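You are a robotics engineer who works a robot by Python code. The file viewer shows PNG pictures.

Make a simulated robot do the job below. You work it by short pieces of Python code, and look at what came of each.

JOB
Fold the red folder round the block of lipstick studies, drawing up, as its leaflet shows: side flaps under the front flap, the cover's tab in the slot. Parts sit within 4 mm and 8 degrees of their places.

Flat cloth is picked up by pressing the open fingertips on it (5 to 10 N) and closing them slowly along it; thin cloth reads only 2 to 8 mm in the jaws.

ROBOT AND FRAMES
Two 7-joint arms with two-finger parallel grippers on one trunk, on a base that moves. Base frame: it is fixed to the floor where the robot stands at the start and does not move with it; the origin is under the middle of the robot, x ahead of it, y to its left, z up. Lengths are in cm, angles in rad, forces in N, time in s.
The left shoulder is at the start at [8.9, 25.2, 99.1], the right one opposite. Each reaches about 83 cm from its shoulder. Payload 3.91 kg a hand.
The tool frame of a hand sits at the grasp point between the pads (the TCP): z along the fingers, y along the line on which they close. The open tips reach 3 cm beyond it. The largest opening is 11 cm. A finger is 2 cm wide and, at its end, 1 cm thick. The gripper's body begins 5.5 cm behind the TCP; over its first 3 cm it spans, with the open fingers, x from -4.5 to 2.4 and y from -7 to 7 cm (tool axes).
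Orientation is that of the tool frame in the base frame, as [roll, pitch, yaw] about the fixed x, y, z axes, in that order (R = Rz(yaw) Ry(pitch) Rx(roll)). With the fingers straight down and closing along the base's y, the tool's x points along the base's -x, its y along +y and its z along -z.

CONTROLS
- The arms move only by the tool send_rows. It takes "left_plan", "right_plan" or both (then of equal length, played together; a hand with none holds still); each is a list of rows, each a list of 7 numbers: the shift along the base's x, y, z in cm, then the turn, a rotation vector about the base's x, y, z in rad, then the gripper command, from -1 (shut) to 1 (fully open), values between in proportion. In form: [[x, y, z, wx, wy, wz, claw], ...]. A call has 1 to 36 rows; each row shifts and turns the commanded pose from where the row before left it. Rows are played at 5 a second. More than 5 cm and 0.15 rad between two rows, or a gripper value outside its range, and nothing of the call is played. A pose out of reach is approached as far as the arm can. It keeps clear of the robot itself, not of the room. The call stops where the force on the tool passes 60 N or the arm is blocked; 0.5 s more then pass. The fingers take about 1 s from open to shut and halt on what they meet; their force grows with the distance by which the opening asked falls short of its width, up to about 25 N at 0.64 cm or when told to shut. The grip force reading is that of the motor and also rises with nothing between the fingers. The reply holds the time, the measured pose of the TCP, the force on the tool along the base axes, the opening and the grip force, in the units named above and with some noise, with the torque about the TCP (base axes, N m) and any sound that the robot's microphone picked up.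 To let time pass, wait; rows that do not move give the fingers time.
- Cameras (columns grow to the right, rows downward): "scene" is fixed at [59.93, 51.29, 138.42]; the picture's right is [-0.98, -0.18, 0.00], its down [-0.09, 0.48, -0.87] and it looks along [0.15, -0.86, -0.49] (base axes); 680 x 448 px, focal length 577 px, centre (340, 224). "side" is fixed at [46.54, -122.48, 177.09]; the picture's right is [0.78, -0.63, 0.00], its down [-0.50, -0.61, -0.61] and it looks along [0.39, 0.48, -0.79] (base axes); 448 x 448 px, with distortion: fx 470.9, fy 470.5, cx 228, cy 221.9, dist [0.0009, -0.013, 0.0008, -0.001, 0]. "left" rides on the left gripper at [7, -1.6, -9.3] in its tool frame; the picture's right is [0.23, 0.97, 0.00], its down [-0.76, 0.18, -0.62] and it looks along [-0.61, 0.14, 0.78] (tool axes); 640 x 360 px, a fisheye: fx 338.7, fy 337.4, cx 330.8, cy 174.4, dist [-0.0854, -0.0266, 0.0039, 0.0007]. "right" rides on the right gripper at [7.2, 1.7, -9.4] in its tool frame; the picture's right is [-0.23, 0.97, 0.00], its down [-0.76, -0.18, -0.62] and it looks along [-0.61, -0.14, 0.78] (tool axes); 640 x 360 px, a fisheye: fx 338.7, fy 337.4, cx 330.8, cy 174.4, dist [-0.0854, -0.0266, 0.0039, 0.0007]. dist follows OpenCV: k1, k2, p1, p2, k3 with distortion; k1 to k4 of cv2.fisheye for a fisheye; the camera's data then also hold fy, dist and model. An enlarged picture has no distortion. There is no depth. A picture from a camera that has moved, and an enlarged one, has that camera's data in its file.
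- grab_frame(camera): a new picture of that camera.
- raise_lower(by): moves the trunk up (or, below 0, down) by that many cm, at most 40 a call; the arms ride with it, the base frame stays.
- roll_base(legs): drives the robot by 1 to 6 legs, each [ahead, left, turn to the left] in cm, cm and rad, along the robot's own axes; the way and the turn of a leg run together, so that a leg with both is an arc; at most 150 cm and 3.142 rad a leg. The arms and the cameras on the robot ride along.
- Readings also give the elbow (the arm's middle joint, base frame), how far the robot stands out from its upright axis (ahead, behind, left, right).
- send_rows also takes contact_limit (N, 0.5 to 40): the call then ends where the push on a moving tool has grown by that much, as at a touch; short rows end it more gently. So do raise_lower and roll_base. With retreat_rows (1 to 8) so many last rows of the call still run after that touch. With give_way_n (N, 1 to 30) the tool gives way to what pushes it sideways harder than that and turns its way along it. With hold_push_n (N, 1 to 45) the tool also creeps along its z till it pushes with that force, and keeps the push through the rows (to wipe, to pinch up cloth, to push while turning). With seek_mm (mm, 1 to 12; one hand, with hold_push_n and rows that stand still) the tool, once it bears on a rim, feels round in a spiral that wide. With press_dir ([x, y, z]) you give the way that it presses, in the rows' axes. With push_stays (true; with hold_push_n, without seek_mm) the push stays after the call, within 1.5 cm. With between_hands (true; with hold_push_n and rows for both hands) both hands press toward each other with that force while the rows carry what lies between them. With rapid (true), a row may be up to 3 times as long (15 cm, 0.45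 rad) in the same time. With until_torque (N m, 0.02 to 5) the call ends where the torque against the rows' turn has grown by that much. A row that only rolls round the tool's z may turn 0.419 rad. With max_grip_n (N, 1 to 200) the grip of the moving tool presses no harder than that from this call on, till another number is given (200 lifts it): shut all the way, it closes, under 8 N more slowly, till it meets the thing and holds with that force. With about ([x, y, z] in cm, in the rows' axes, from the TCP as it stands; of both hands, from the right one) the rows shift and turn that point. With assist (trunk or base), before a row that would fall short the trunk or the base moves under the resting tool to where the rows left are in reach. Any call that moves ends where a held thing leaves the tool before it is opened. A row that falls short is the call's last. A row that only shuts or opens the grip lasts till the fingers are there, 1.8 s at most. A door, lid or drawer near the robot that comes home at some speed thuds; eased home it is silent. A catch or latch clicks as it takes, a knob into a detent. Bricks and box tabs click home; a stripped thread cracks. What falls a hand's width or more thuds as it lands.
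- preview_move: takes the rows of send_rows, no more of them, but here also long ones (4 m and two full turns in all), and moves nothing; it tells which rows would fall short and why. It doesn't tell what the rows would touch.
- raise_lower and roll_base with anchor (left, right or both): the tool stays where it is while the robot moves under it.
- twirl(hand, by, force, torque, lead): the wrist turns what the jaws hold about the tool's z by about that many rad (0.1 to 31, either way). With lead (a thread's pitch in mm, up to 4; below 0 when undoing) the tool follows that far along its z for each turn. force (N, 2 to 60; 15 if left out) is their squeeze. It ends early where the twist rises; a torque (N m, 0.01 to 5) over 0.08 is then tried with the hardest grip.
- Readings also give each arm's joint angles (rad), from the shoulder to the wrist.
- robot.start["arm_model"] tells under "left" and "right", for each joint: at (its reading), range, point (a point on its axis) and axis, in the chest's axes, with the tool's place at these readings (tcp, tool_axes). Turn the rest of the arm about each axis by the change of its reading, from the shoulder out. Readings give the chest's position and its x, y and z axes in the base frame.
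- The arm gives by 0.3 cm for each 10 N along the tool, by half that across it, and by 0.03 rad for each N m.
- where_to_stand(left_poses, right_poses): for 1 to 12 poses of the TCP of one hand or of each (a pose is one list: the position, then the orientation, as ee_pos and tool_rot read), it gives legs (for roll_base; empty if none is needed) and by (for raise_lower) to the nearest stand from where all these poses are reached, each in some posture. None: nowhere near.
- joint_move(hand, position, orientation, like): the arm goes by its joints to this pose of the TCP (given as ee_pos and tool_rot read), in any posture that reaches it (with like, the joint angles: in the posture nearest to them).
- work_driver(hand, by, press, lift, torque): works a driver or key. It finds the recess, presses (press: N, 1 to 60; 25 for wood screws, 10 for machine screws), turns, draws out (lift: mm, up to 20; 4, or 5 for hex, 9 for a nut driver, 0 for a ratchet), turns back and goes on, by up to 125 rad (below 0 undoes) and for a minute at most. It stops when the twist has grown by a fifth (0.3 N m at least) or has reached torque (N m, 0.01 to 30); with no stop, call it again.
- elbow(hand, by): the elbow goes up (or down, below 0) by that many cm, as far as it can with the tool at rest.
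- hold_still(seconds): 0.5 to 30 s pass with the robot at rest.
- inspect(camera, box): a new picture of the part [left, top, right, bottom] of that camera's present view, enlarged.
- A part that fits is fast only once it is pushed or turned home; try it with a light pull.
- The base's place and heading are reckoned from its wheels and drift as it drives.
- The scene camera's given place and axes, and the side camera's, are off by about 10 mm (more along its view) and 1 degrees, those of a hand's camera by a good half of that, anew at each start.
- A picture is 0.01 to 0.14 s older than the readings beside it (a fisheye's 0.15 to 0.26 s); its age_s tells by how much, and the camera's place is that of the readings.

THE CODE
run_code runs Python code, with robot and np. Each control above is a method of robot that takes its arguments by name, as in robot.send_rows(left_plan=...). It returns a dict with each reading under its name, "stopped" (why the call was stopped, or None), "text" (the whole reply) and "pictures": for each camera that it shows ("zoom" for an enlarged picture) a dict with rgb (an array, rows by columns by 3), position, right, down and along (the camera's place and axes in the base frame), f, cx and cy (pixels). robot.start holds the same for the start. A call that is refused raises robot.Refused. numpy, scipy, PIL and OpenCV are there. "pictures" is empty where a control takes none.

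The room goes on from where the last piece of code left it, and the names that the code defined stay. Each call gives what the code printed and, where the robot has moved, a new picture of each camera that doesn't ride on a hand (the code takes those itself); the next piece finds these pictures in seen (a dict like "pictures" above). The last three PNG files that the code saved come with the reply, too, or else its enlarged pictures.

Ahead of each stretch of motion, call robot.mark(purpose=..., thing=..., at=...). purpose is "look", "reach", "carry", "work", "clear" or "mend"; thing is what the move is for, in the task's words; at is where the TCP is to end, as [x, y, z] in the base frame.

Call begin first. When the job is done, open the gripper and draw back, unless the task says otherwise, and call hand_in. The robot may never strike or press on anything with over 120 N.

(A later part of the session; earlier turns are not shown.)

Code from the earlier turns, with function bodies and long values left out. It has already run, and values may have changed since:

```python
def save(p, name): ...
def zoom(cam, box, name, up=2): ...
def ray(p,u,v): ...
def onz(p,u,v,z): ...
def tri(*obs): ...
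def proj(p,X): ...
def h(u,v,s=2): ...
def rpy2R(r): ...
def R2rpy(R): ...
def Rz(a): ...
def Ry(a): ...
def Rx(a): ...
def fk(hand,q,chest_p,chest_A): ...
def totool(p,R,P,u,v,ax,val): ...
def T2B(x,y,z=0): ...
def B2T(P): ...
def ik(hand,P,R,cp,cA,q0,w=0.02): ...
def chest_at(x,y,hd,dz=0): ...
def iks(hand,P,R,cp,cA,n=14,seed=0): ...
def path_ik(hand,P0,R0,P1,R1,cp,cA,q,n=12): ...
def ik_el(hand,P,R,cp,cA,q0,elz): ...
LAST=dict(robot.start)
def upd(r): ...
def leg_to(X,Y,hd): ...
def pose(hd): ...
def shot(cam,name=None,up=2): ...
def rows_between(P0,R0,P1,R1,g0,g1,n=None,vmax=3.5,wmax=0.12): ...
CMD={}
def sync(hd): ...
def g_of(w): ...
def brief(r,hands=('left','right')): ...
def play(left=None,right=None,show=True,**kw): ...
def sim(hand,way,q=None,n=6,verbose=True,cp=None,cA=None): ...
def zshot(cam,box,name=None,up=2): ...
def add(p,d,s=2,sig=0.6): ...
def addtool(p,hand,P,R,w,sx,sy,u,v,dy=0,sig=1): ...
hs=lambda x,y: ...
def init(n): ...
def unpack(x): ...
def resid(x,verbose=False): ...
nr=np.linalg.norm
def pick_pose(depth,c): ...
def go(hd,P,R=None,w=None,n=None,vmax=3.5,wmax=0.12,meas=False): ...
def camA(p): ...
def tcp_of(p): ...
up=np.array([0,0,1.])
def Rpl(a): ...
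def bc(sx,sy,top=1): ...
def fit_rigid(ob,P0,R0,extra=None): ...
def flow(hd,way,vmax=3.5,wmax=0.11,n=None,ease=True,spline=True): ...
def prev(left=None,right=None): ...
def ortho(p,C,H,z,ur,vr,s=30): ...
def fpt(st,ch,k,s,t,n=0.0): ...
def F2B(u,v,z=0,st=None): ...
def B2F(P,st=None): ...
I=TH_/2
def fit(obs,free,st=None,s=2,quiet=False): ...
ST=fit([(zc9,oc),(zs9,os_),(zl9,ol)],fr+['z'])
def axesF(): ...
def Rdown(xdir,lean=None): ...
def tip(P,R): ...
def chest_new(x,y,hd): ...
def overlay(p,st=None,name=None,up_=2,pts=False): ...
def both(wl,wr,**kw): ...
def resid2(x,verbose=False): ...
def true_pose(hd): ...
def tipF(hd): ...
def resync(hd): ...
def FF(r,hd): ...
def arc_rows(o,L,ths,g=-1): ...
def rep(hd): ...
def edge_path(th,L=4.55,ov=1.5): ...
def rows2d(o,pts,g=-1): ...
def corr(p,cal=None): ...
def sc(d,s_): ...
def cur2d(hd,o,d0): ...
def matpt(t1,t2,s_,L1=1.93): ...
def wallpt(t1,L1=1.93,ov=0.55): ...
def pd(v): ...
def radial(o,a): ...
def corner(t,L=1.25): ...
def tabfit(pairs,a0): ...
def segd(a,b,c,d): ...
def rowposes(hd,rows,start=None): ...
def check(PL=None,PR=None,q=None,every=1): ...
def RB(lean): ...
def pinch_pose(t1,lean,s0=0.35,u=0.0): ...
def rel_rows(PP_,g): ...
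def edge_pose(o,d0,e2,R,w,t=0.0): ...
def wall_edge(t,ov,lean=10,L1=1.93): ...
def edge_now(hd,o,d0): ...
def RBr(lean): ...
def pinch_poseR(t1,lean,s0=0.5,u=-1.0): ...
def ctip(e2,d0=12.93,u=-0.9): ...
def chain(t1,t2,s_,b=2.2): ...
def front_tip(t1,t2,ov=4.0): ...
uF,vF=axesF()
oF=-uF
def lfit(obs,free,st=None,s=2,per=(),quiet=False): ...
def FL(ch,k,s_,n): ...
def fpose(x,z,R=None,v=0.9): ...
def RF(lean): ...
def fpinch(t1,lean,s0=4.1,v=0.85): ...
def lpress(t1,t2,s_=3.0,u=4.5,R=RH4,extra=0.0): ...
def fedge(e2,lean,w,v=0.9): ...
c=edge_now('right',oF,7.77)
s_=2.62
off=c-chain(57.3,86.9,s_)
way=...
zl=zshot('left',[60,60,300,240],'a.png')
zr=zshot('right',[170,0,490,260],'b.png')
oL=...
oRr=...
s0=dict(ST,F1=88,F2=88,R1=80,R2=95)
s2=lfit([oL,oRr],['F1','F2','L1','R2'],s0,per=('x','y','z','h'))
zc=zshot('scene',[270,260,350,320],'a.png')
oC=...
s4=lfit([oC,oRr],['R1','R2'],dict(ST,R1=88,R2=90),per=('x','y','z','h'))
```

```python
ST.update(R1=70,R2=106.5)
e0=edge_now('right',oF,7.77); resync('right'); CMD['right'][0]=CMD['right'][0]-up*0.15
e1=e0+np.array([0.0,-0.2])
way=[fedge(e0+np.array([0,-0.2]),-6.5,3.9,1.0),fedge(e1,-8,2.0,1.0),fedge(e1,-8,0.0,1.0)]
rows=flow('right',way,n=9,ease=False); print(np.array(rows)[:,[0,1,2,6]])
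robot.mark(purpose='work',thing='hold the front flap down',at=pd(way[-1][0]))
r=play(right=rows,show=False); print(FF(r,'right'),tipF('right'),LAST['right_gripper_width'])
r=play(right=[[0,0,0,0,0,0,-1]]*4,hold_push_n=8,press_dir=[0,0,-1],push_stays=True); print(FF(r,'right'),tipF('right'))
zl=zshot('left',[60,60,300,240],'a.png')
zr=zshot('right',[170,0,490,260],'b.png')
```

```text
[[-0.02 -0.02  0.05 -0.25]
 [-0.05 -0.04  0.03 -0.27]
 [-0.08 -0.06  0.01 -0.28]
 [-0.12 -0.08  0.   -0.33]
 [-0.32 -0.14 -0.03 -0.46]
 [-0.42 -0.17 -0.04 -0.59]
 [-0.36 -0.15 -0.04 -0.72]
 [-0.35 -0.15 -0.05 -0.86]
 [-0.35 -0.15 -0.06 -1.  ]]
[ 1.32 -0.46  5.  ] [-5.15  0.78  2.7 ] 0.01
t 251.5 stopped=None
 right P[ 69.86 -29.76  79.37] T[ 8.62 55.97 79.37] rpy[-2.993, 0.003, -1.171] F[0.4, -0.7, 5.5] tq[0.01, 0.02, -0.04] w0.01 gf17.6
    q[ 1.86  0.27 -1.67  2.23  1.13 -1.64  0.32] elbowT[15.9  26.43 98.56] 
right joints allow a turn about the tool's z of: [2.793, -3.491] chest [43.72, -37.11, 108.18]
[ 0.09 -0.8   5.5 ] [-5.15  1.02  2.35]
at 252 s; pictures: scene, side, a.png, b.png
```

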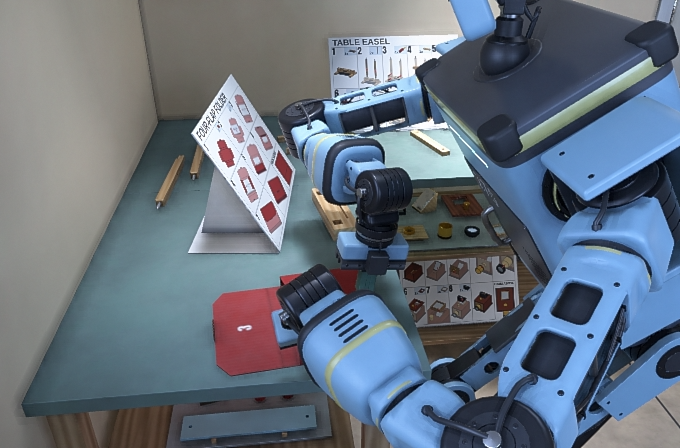

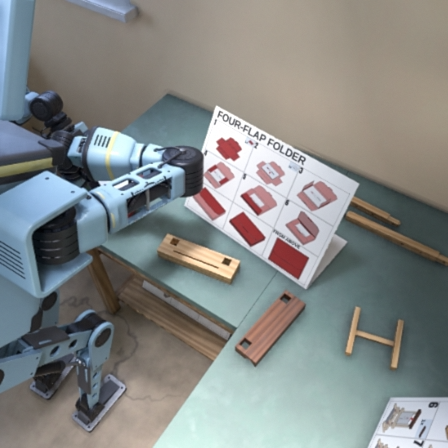

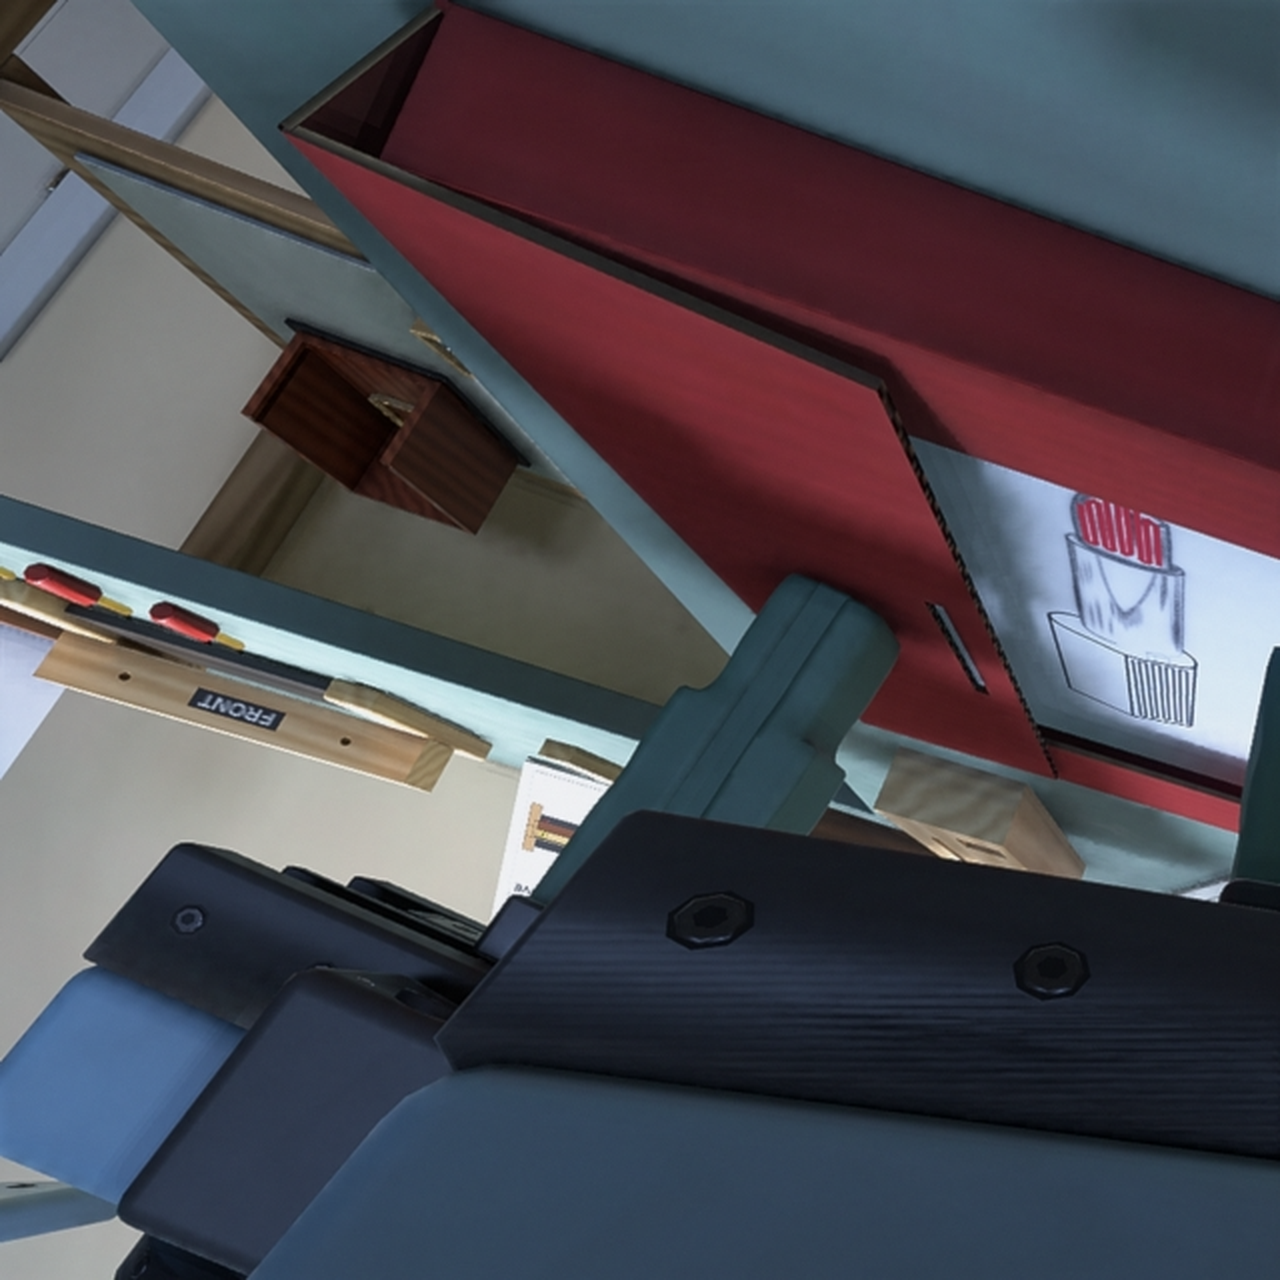

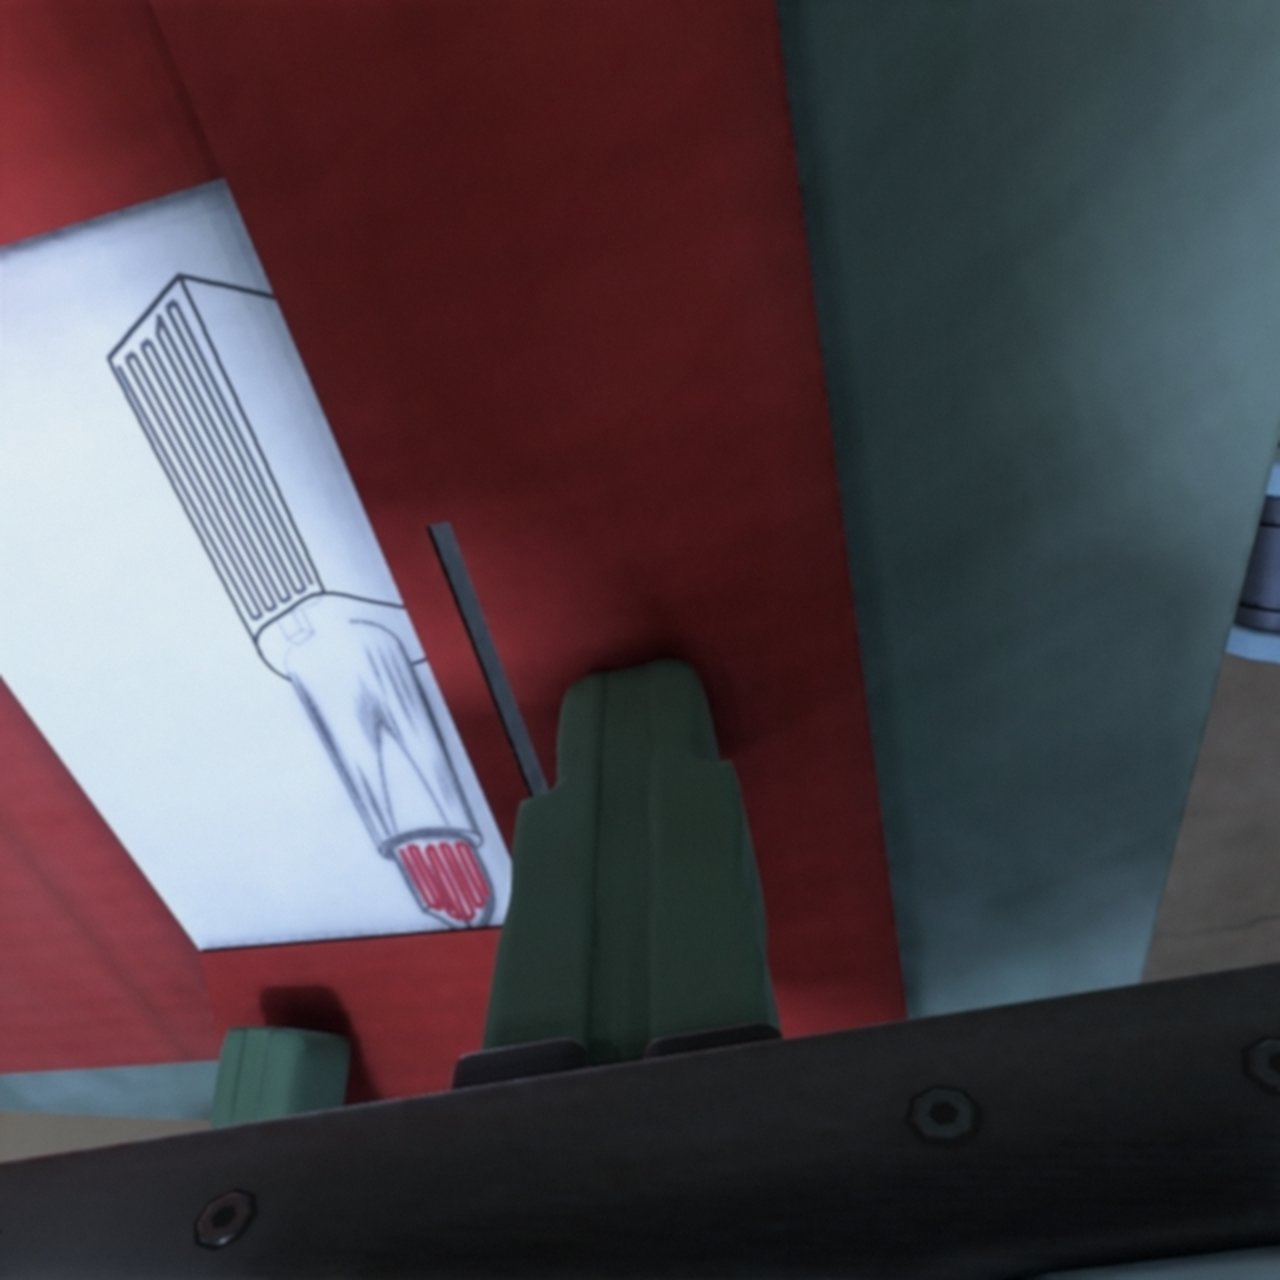

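```python
ST.update(F1=75,F2=104)
RL0=Rdown(vF)
resync('left'); P0=CMD['left'][0].copy(); CMD['left'][0]=P0-up*0.8
Rq=Rdown(vF,[(vF,18),(uF,5)])
wl=[(P0+up*0.9+vF*0.3,CMD['left'][1]),(P0+up*2.4+vF*0.4+uF*1.5,CMD['left'][1]),(tip(F2B(14,6.8,4.6),Rq),Rq),(tip(F2B(21.6,5.7,2.6),RL0),RL0),(tip(F2B(22.2,5.6,0.55),RL0),RL0)]
rl=flow('left',wl,vmax=2.2); print(len(rl),prev(left=rl))
robot.mark(purpose='reach',thing="folder's cover",at=pd(wl[-1][0]))
r=play(left=rl)
rep('left'); print(tipF('right'))
zl=zshot('left',[60,0,490,260],None); overlay(zl,dict(ST,L1=90,L2=90),'a.png')
zr=zshot('right',[110,0,490,260],None); overlay(zr,dict(ST,L1=90,L2=90),'b.png')
zc=zshot('scene',[270,255,420,390],'c.png')
```

```text
12 every row is in reach
t 254.4 stopped=None
 left P[ 93.   -14.38  77.55] T[35.24 63.9  77.55] rpy[-3.136, -0.015, 1.988] F[-0.3, -0.4, 0.2] tq[0.0, -0.03, 0.01] w0.00 gf17.3
    q[ 1.89  0.19 -1.5   1.15  1.35 -1.51 -0.53] elbowT[14.79 86.35 99.41] 
left joints allow a turn about the tool's z of: [2.443, -4.189] chest [43.83, -37.01, 108.08]
left F [ 0.08  0.18 -0.4 ] tq [-0.    0.02  0.02] tip [21.88  5.81  0.56] rep [21.89  5.8   0.51] | other F [-0.63 -0.71  8.3 ]
[-5.06  0.84  2.33]
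at 255 s; pictures: scene, side, a.png, b.png, c.png
```

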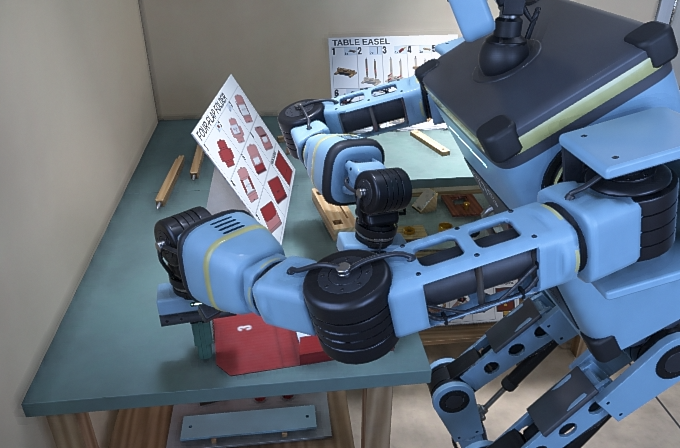

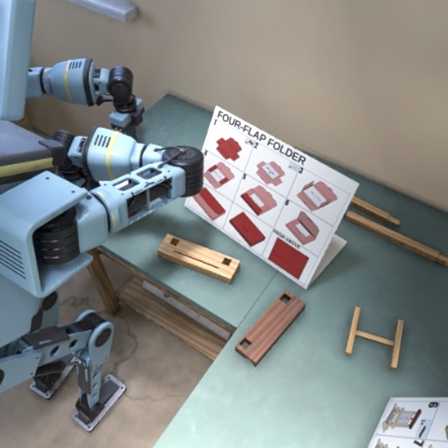

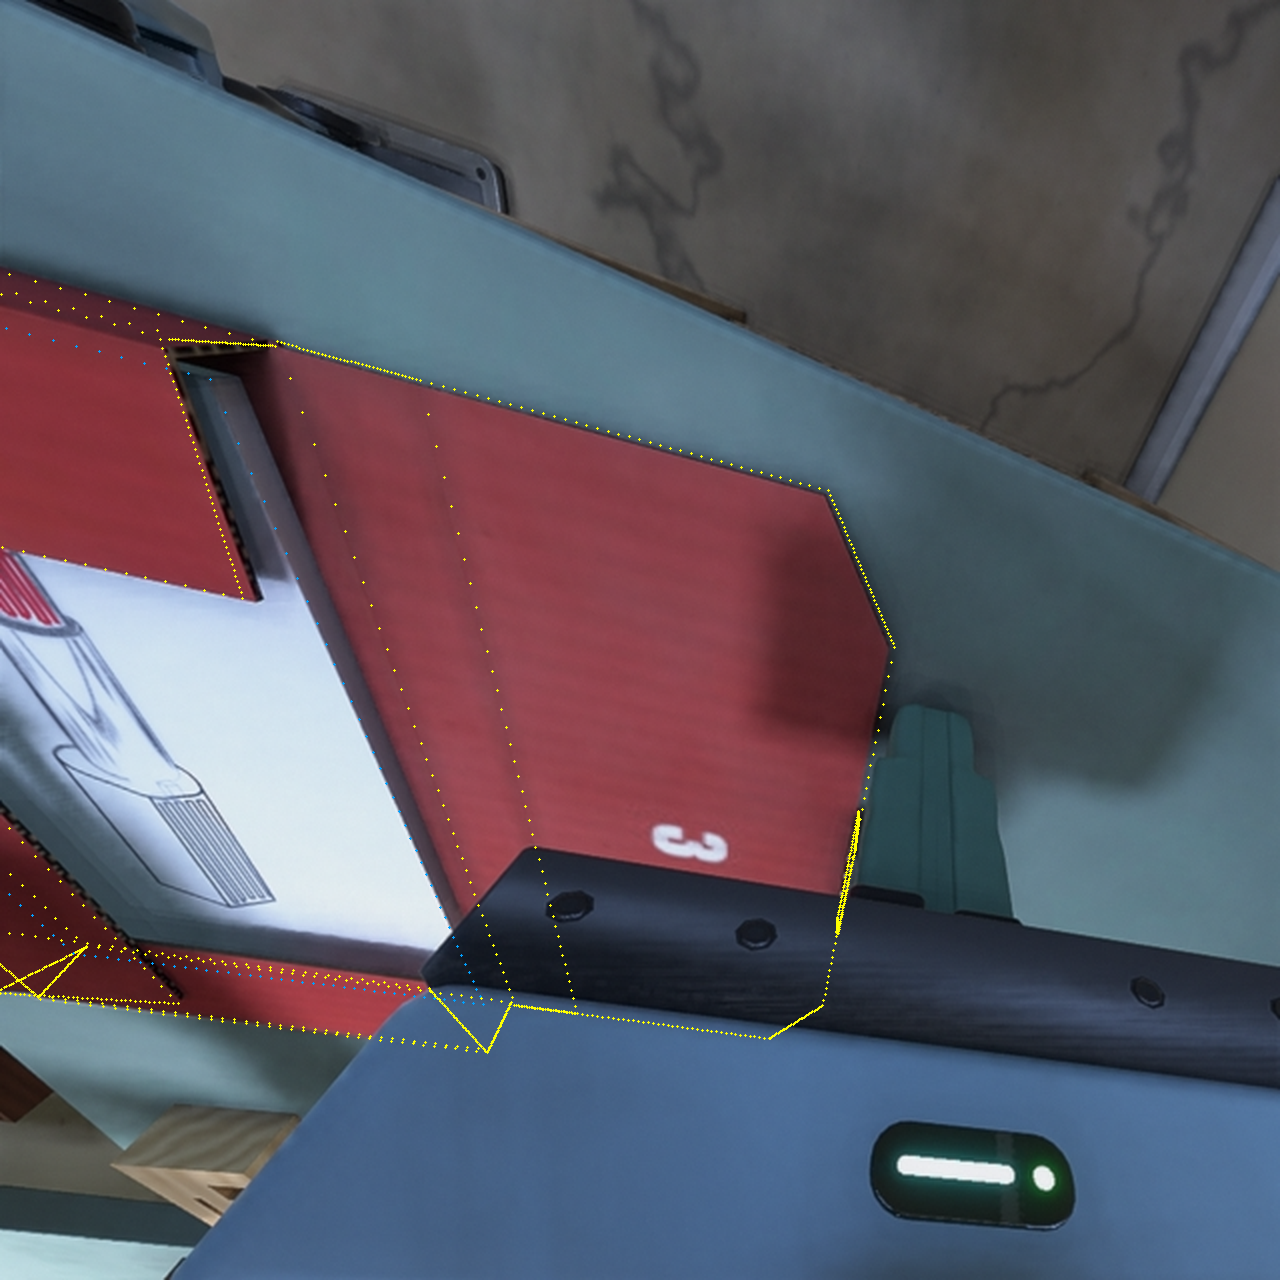

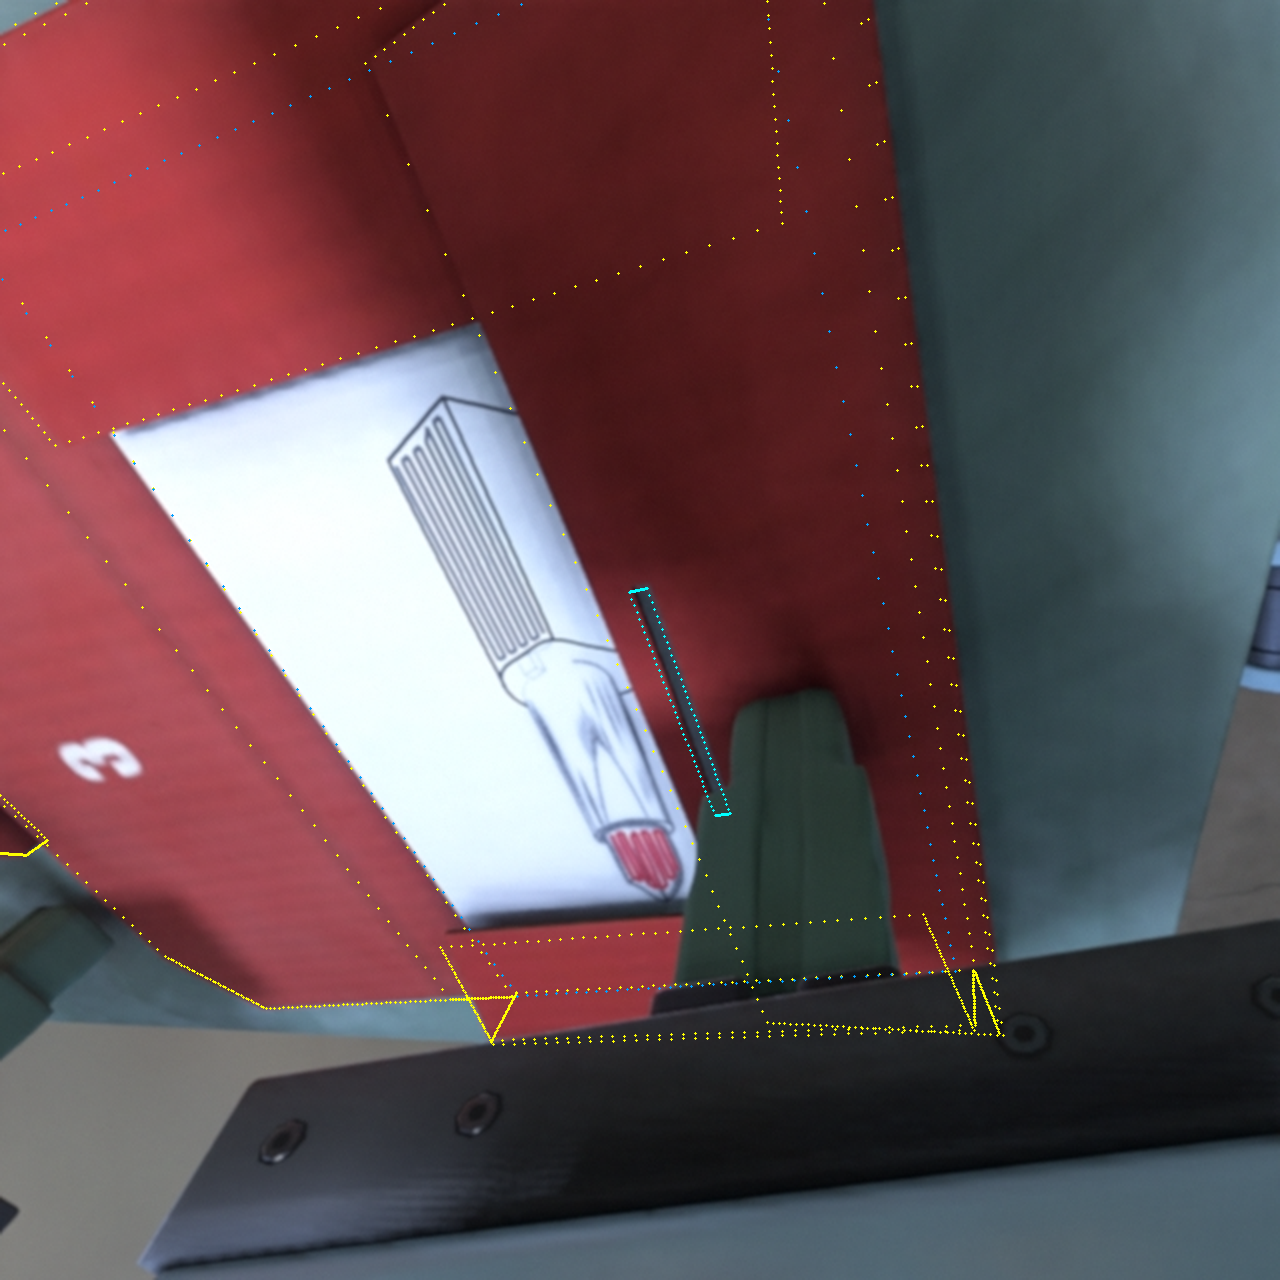

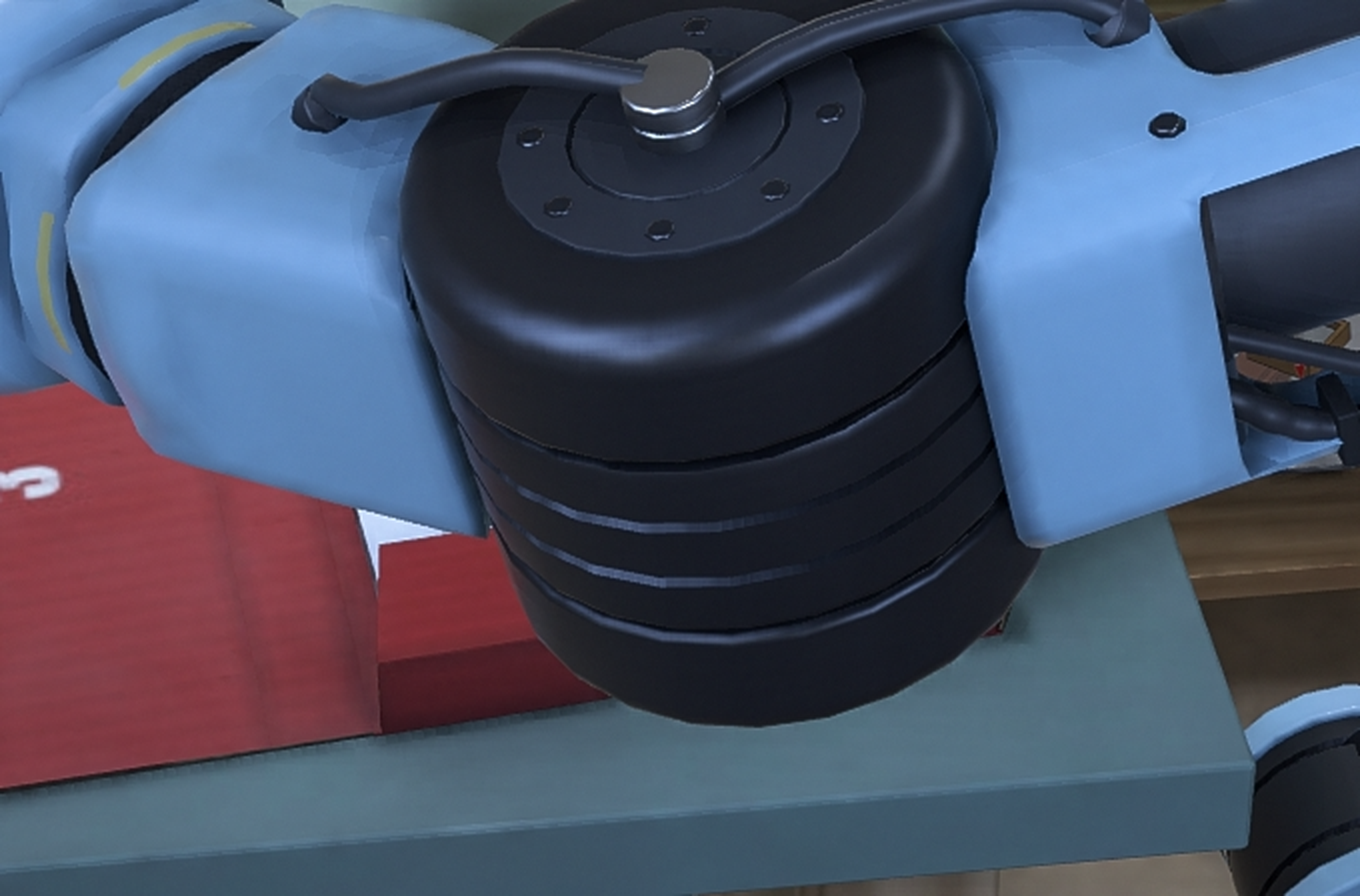

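```python
oL=(zl,{('L',1,0,7.62,-I):(272,342),('L',2,0,7.6,-I):(168,347),('L',2,4.55,6.85,-I):(250,600),('C',2,8.15,11,I):(825,494),('C',2,10.22,7.92,I):(891,647)},[(('K',0,1,-1,1),('K',0,1,1,1),[(297,580),(451,930)]),(*FL('L',2,4.55,-I),[(0,548)])])
s2=lfit([oL],['x','y','z','h','L1','L2','bu'],dict(ST,L1=92,L2=88)); ST['L1'],ST['L2']=s2['L1'],s2['L2']
oC_=uF
r=play(left=[[0,0,-0.25,0,0,0,-1],[0,0,-0.2,0,0,0,-1],[0,0,-0.15,0,0,0,-1],[0,0,-0.15,0,0,0,-1],[0,0,-0.15,0,0,0,-1],[0,0,-0.15,0,0,0,-1]],contact_limit=2.5,show=False)
print(r['stopped'],FF(r,'left'),cur2d('left',uF,7.77))
robot.mark(purpose='work',thing="folder's cover",at=pd(F2B(8.5,5.7,15.6)))
rows=[list(-uF*0.2)+[0,0,0,-1],list(-uF*0.15)+[0,0,0,-1]]+[[0,0,0,0,0,0,-1]]*5
r=play(left=rows,hold_push_n=4.5,press_dir=pd(-uF),show=False)
print(FF(r,'left'),FF(r,'right'),cur2d('left',uF,7.77))
zl=zshot('left',[280,90,380,190],'a.png',up=1.5)
```

```text
rms 0.73 max 1.8 {'x': '75.17±0.07', 'y': '-28.53±0.05', 'z': '73.90±0.05', 'h': '23.56±0.23', 'L1': '92.07±1.48', 'L2': '88.60±1.59', 'bu': '-0.11±0.09'}
stopped in row 5 (left hand): the force on the tool changed by as much as was asked; the commanded pose now lies on the row's line, as far along as the tool got [0.53 0.21 0.4 ] [13.26 -0.04]
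[4.69 0.26 0.8 ] [-1.71 -0.68  7.7 ] [12.52  0.02]
at 258 s; pictures: scene, side, a.png
```

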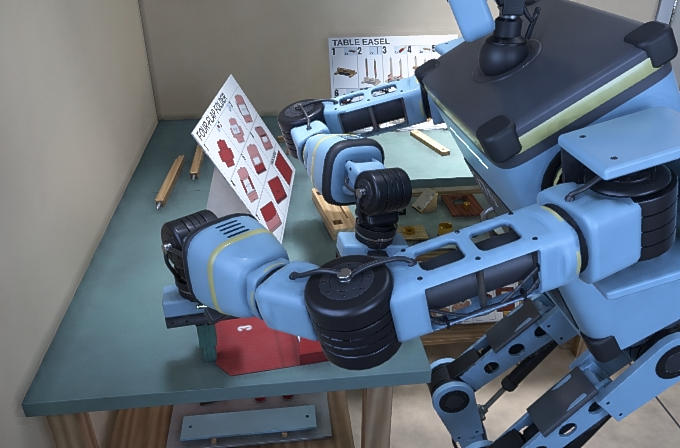

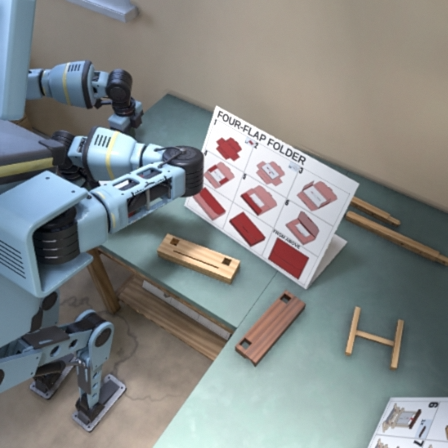

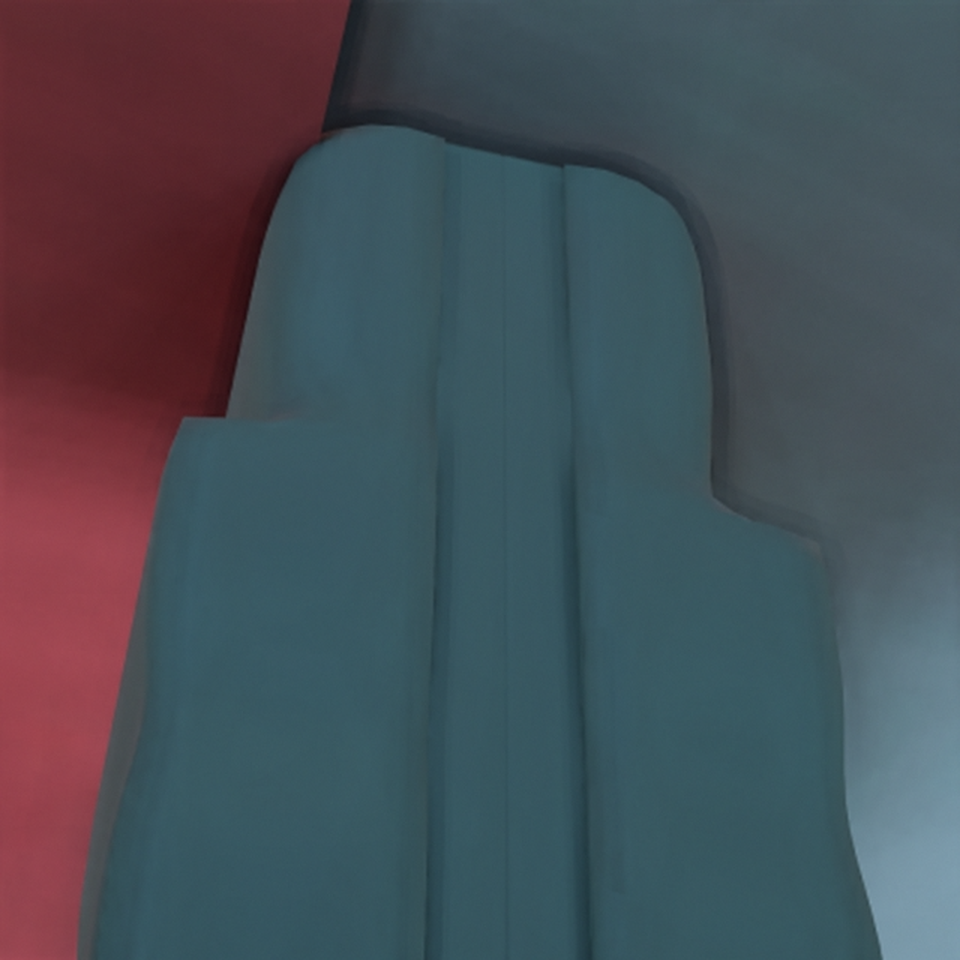

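```python
sq=[(0,0),(0.5,0.3),(1.5,1.2),(3,3),(6,6),(10,9),(15,11.5),(21,13),(26,14)]
pts=[chain(a,b,10.22,2.5) for a,b in sq]
r=play(left=rows2d(uF,pts),hold_push_n=4,press_dir=radial(uF,16))
c=cur2d('left',uF,7.77); print(FF(r,'left'),c,nr(c),pts[-1])
zl=zshot('left',[110,0,490,260],None); overlay(zl,dict(ST,C1=26,C2=14),'a.png');
```

```text
t 260.1 stopped=None
 left P[ 90.07 -15.73  84.74] T[32.05 63.47 84.74] rpy[-3.138, -0.018, 1.985] F[-0.1, 0.3, 0.6] tq[0.02, 0.0, 0.02] w0.00 gf17.5
    q[ 1.96  0.26 -1.43  1.38  1.39 -1.66 -0.38] elbowT[ 15.11  88.69 102.1 ] 
left joints allow a turn about the tool's z of: [2.618, -3.491] chest [43.8, -37.01, 108.08]
[0.03 0.32 0.6 ] [9.93 7.69] 12.560271270890794 [10.14  7.59]
at 260 s; pictures: scene, side, a.png
```

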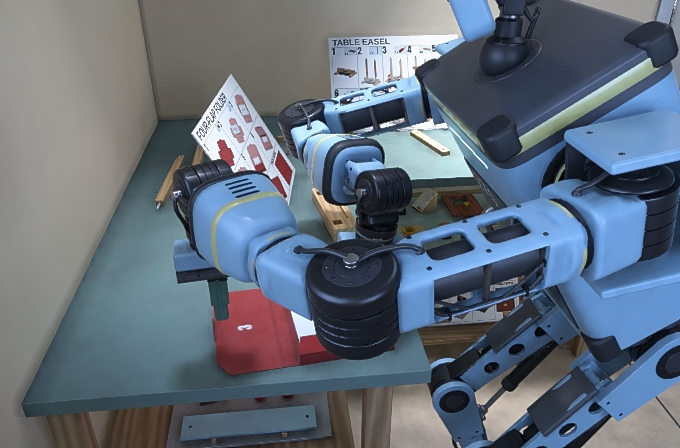

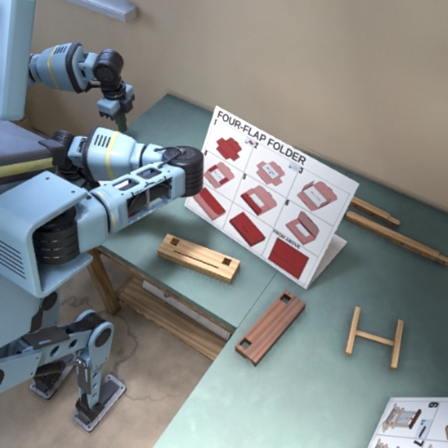

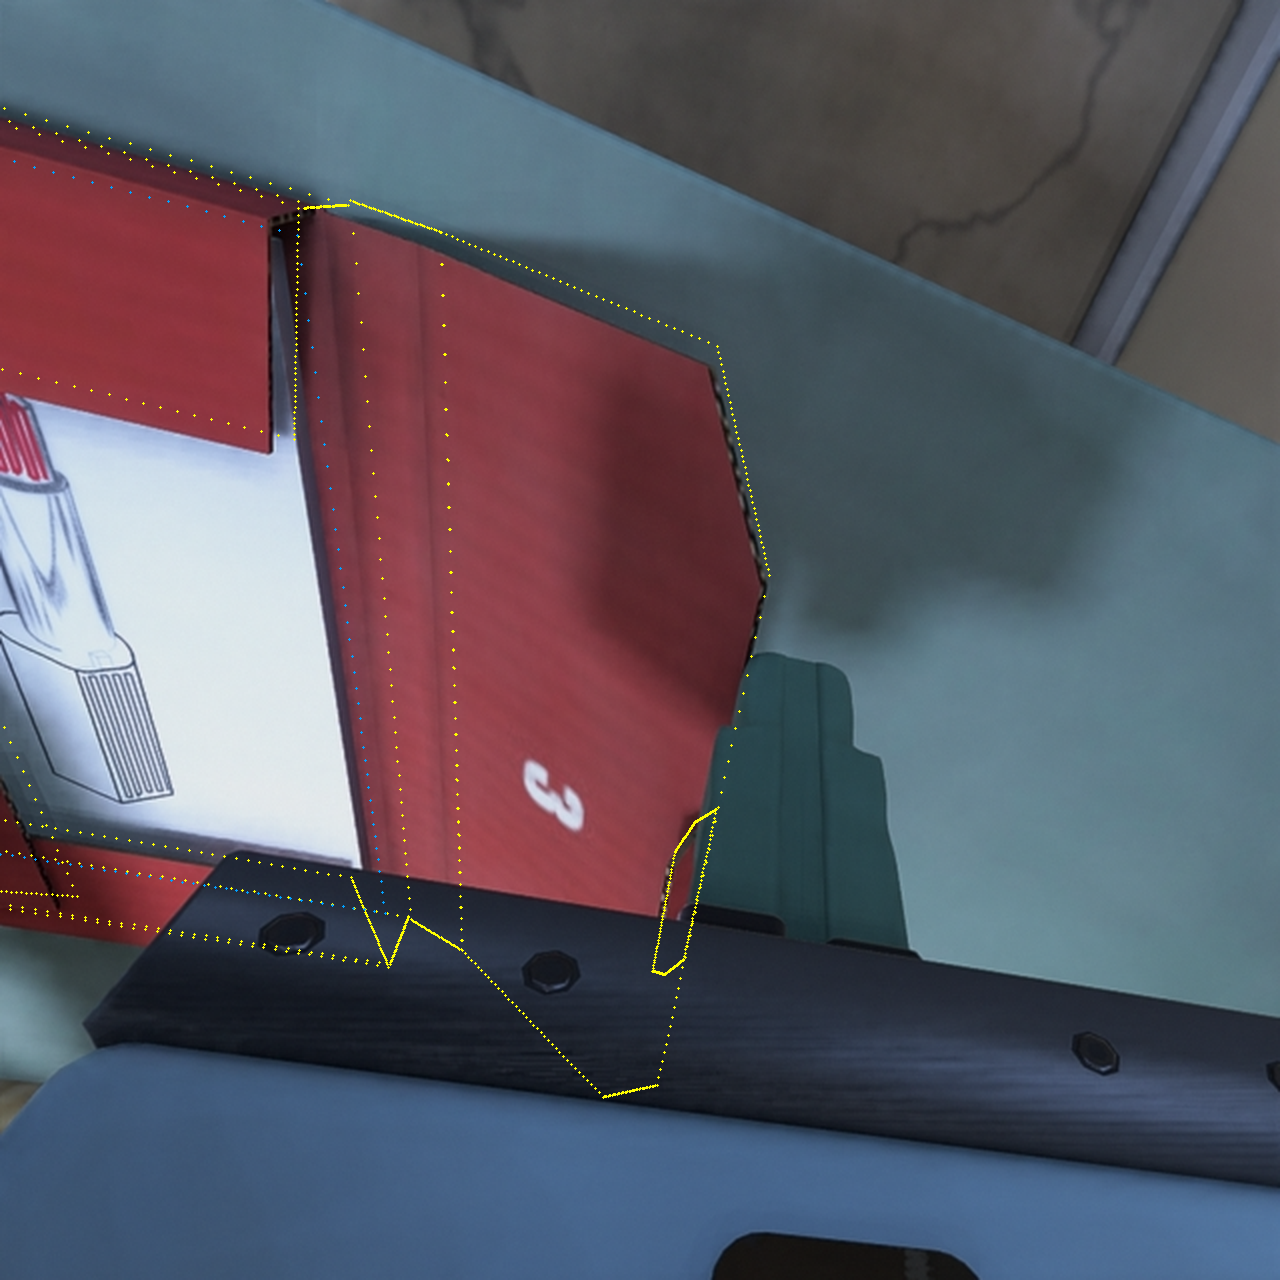

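```python
oL=(zl,{('L',1,0,7.62,-I):(317,207),('L',2,0,7.6,-I):(268,218),('L',2,4.55,6.85,-I):(268,454),('C',2,8.15,11,I):(708,366),('C',2,10.22,7.92,I):(760,590),('C',2,0,11,I):(416,243),('C',1,0,11,I):(325,211)},[(('K',0,1,-1,1),('K',0,1,1,1),[(293,455),(361,865)]),(*FL('L',2,4.55,-I),[(30,398)]),(*FL('C',2,0,I),[(446,878)])])
s2=lfit([oL],['x','y','z','h','C1','C2','bu'],dict(ST,C1=26,C2=12)); print(B2F([s2['x'],s2['y'],s2['z']]))
zr=zshot('right',[110,0,490,260],None); overlay(zr,dict(s2,z=ST['z'],F1=90,F2=90),'b.png')
zl2=zshot('left',[270,70,390,190],'a.png',up=1.5)
```

```text
rms 0.77 max 1.2 {'x': '74.97±0.06', 'y': '-28.81±0.04', 'z': '74.49±0.09', 'h': '23.53±0.16', 'C1': '24.14±1.34', 'C2': '13.28±1.52', 'bu': '-0.16±0.09'}
[-0.37 -0.33  0.45]
at 260 s; pictures: b.png, a.png
```

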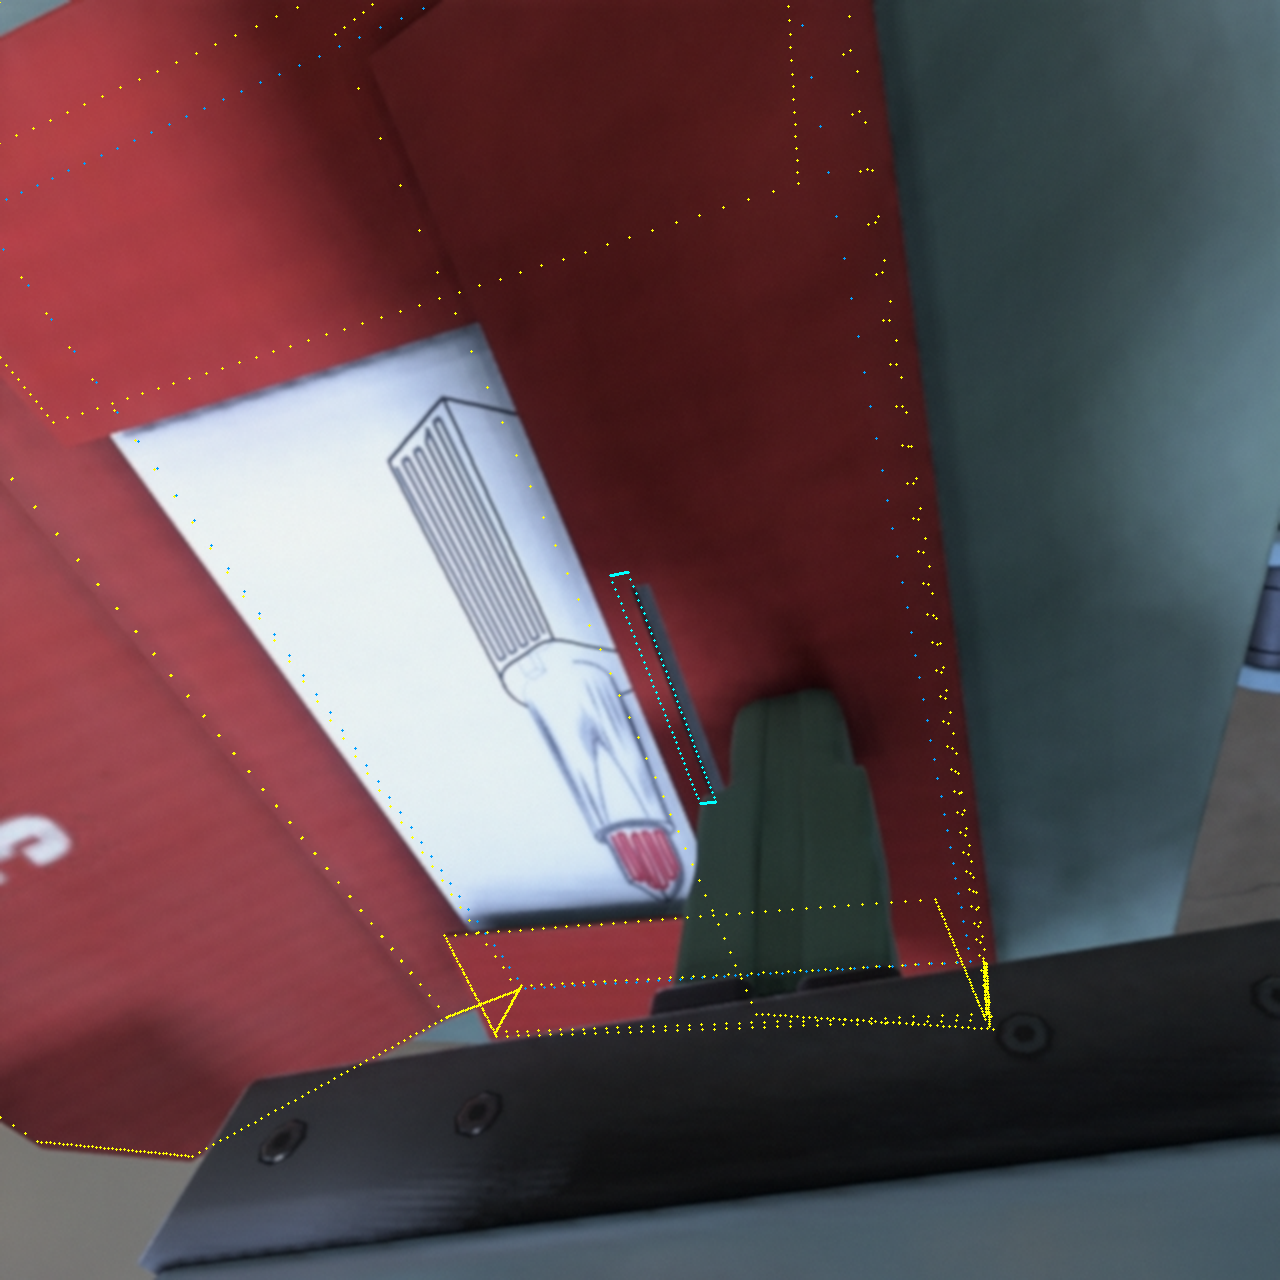

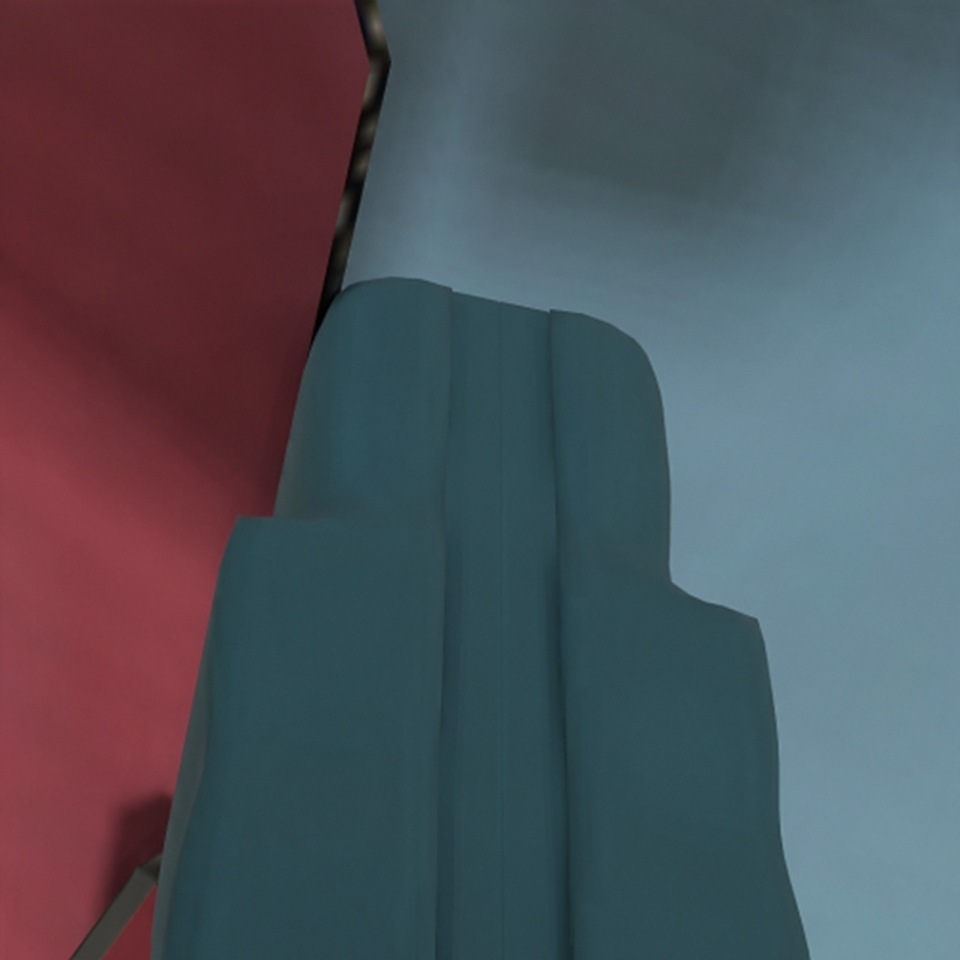

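```python
ST.update(C1=26,C2=13)
pts=[chain(a,b,10.22,2.5) for a,b in[(26,13),(26,13),(28,13.5),(33,14),(39,14.5),(45,15),(50,15.5)]]
r=play(left=rows2d(uF,pts),hold_push_n=3.5,press_dir=radial(uF,46),show=False)
c=cur2d('left',uF,7.77); print(FF(r,'left'),c,nr(c),pts[-1])
pts=[chain(a,b,10.22,2.5) for a,b in[(50,15.5),(53,16),(59,16.5),(65,17),(70,18),(74,19)]]
if nr(c)>12.25:
    r=play(left=rows2d(uF,pts),hold_push_n=3.5,press_dir=radial(uF,74),show=False)
    rep('left'); c=cur2d('left',uF,7.77); print(c,nr(c),pts[-1])
zl=zshot('left',[110,0,490,260],None); overlay(zl,dict(ST,C1=74,C2=19),'a.png');
```

```text
[-0.57 -1.06  0.7 ] [ 5.   10.83] 11.92697024050057 [ 5.93 11.18]
at 262 s; pictures: scene, side, a.png
```

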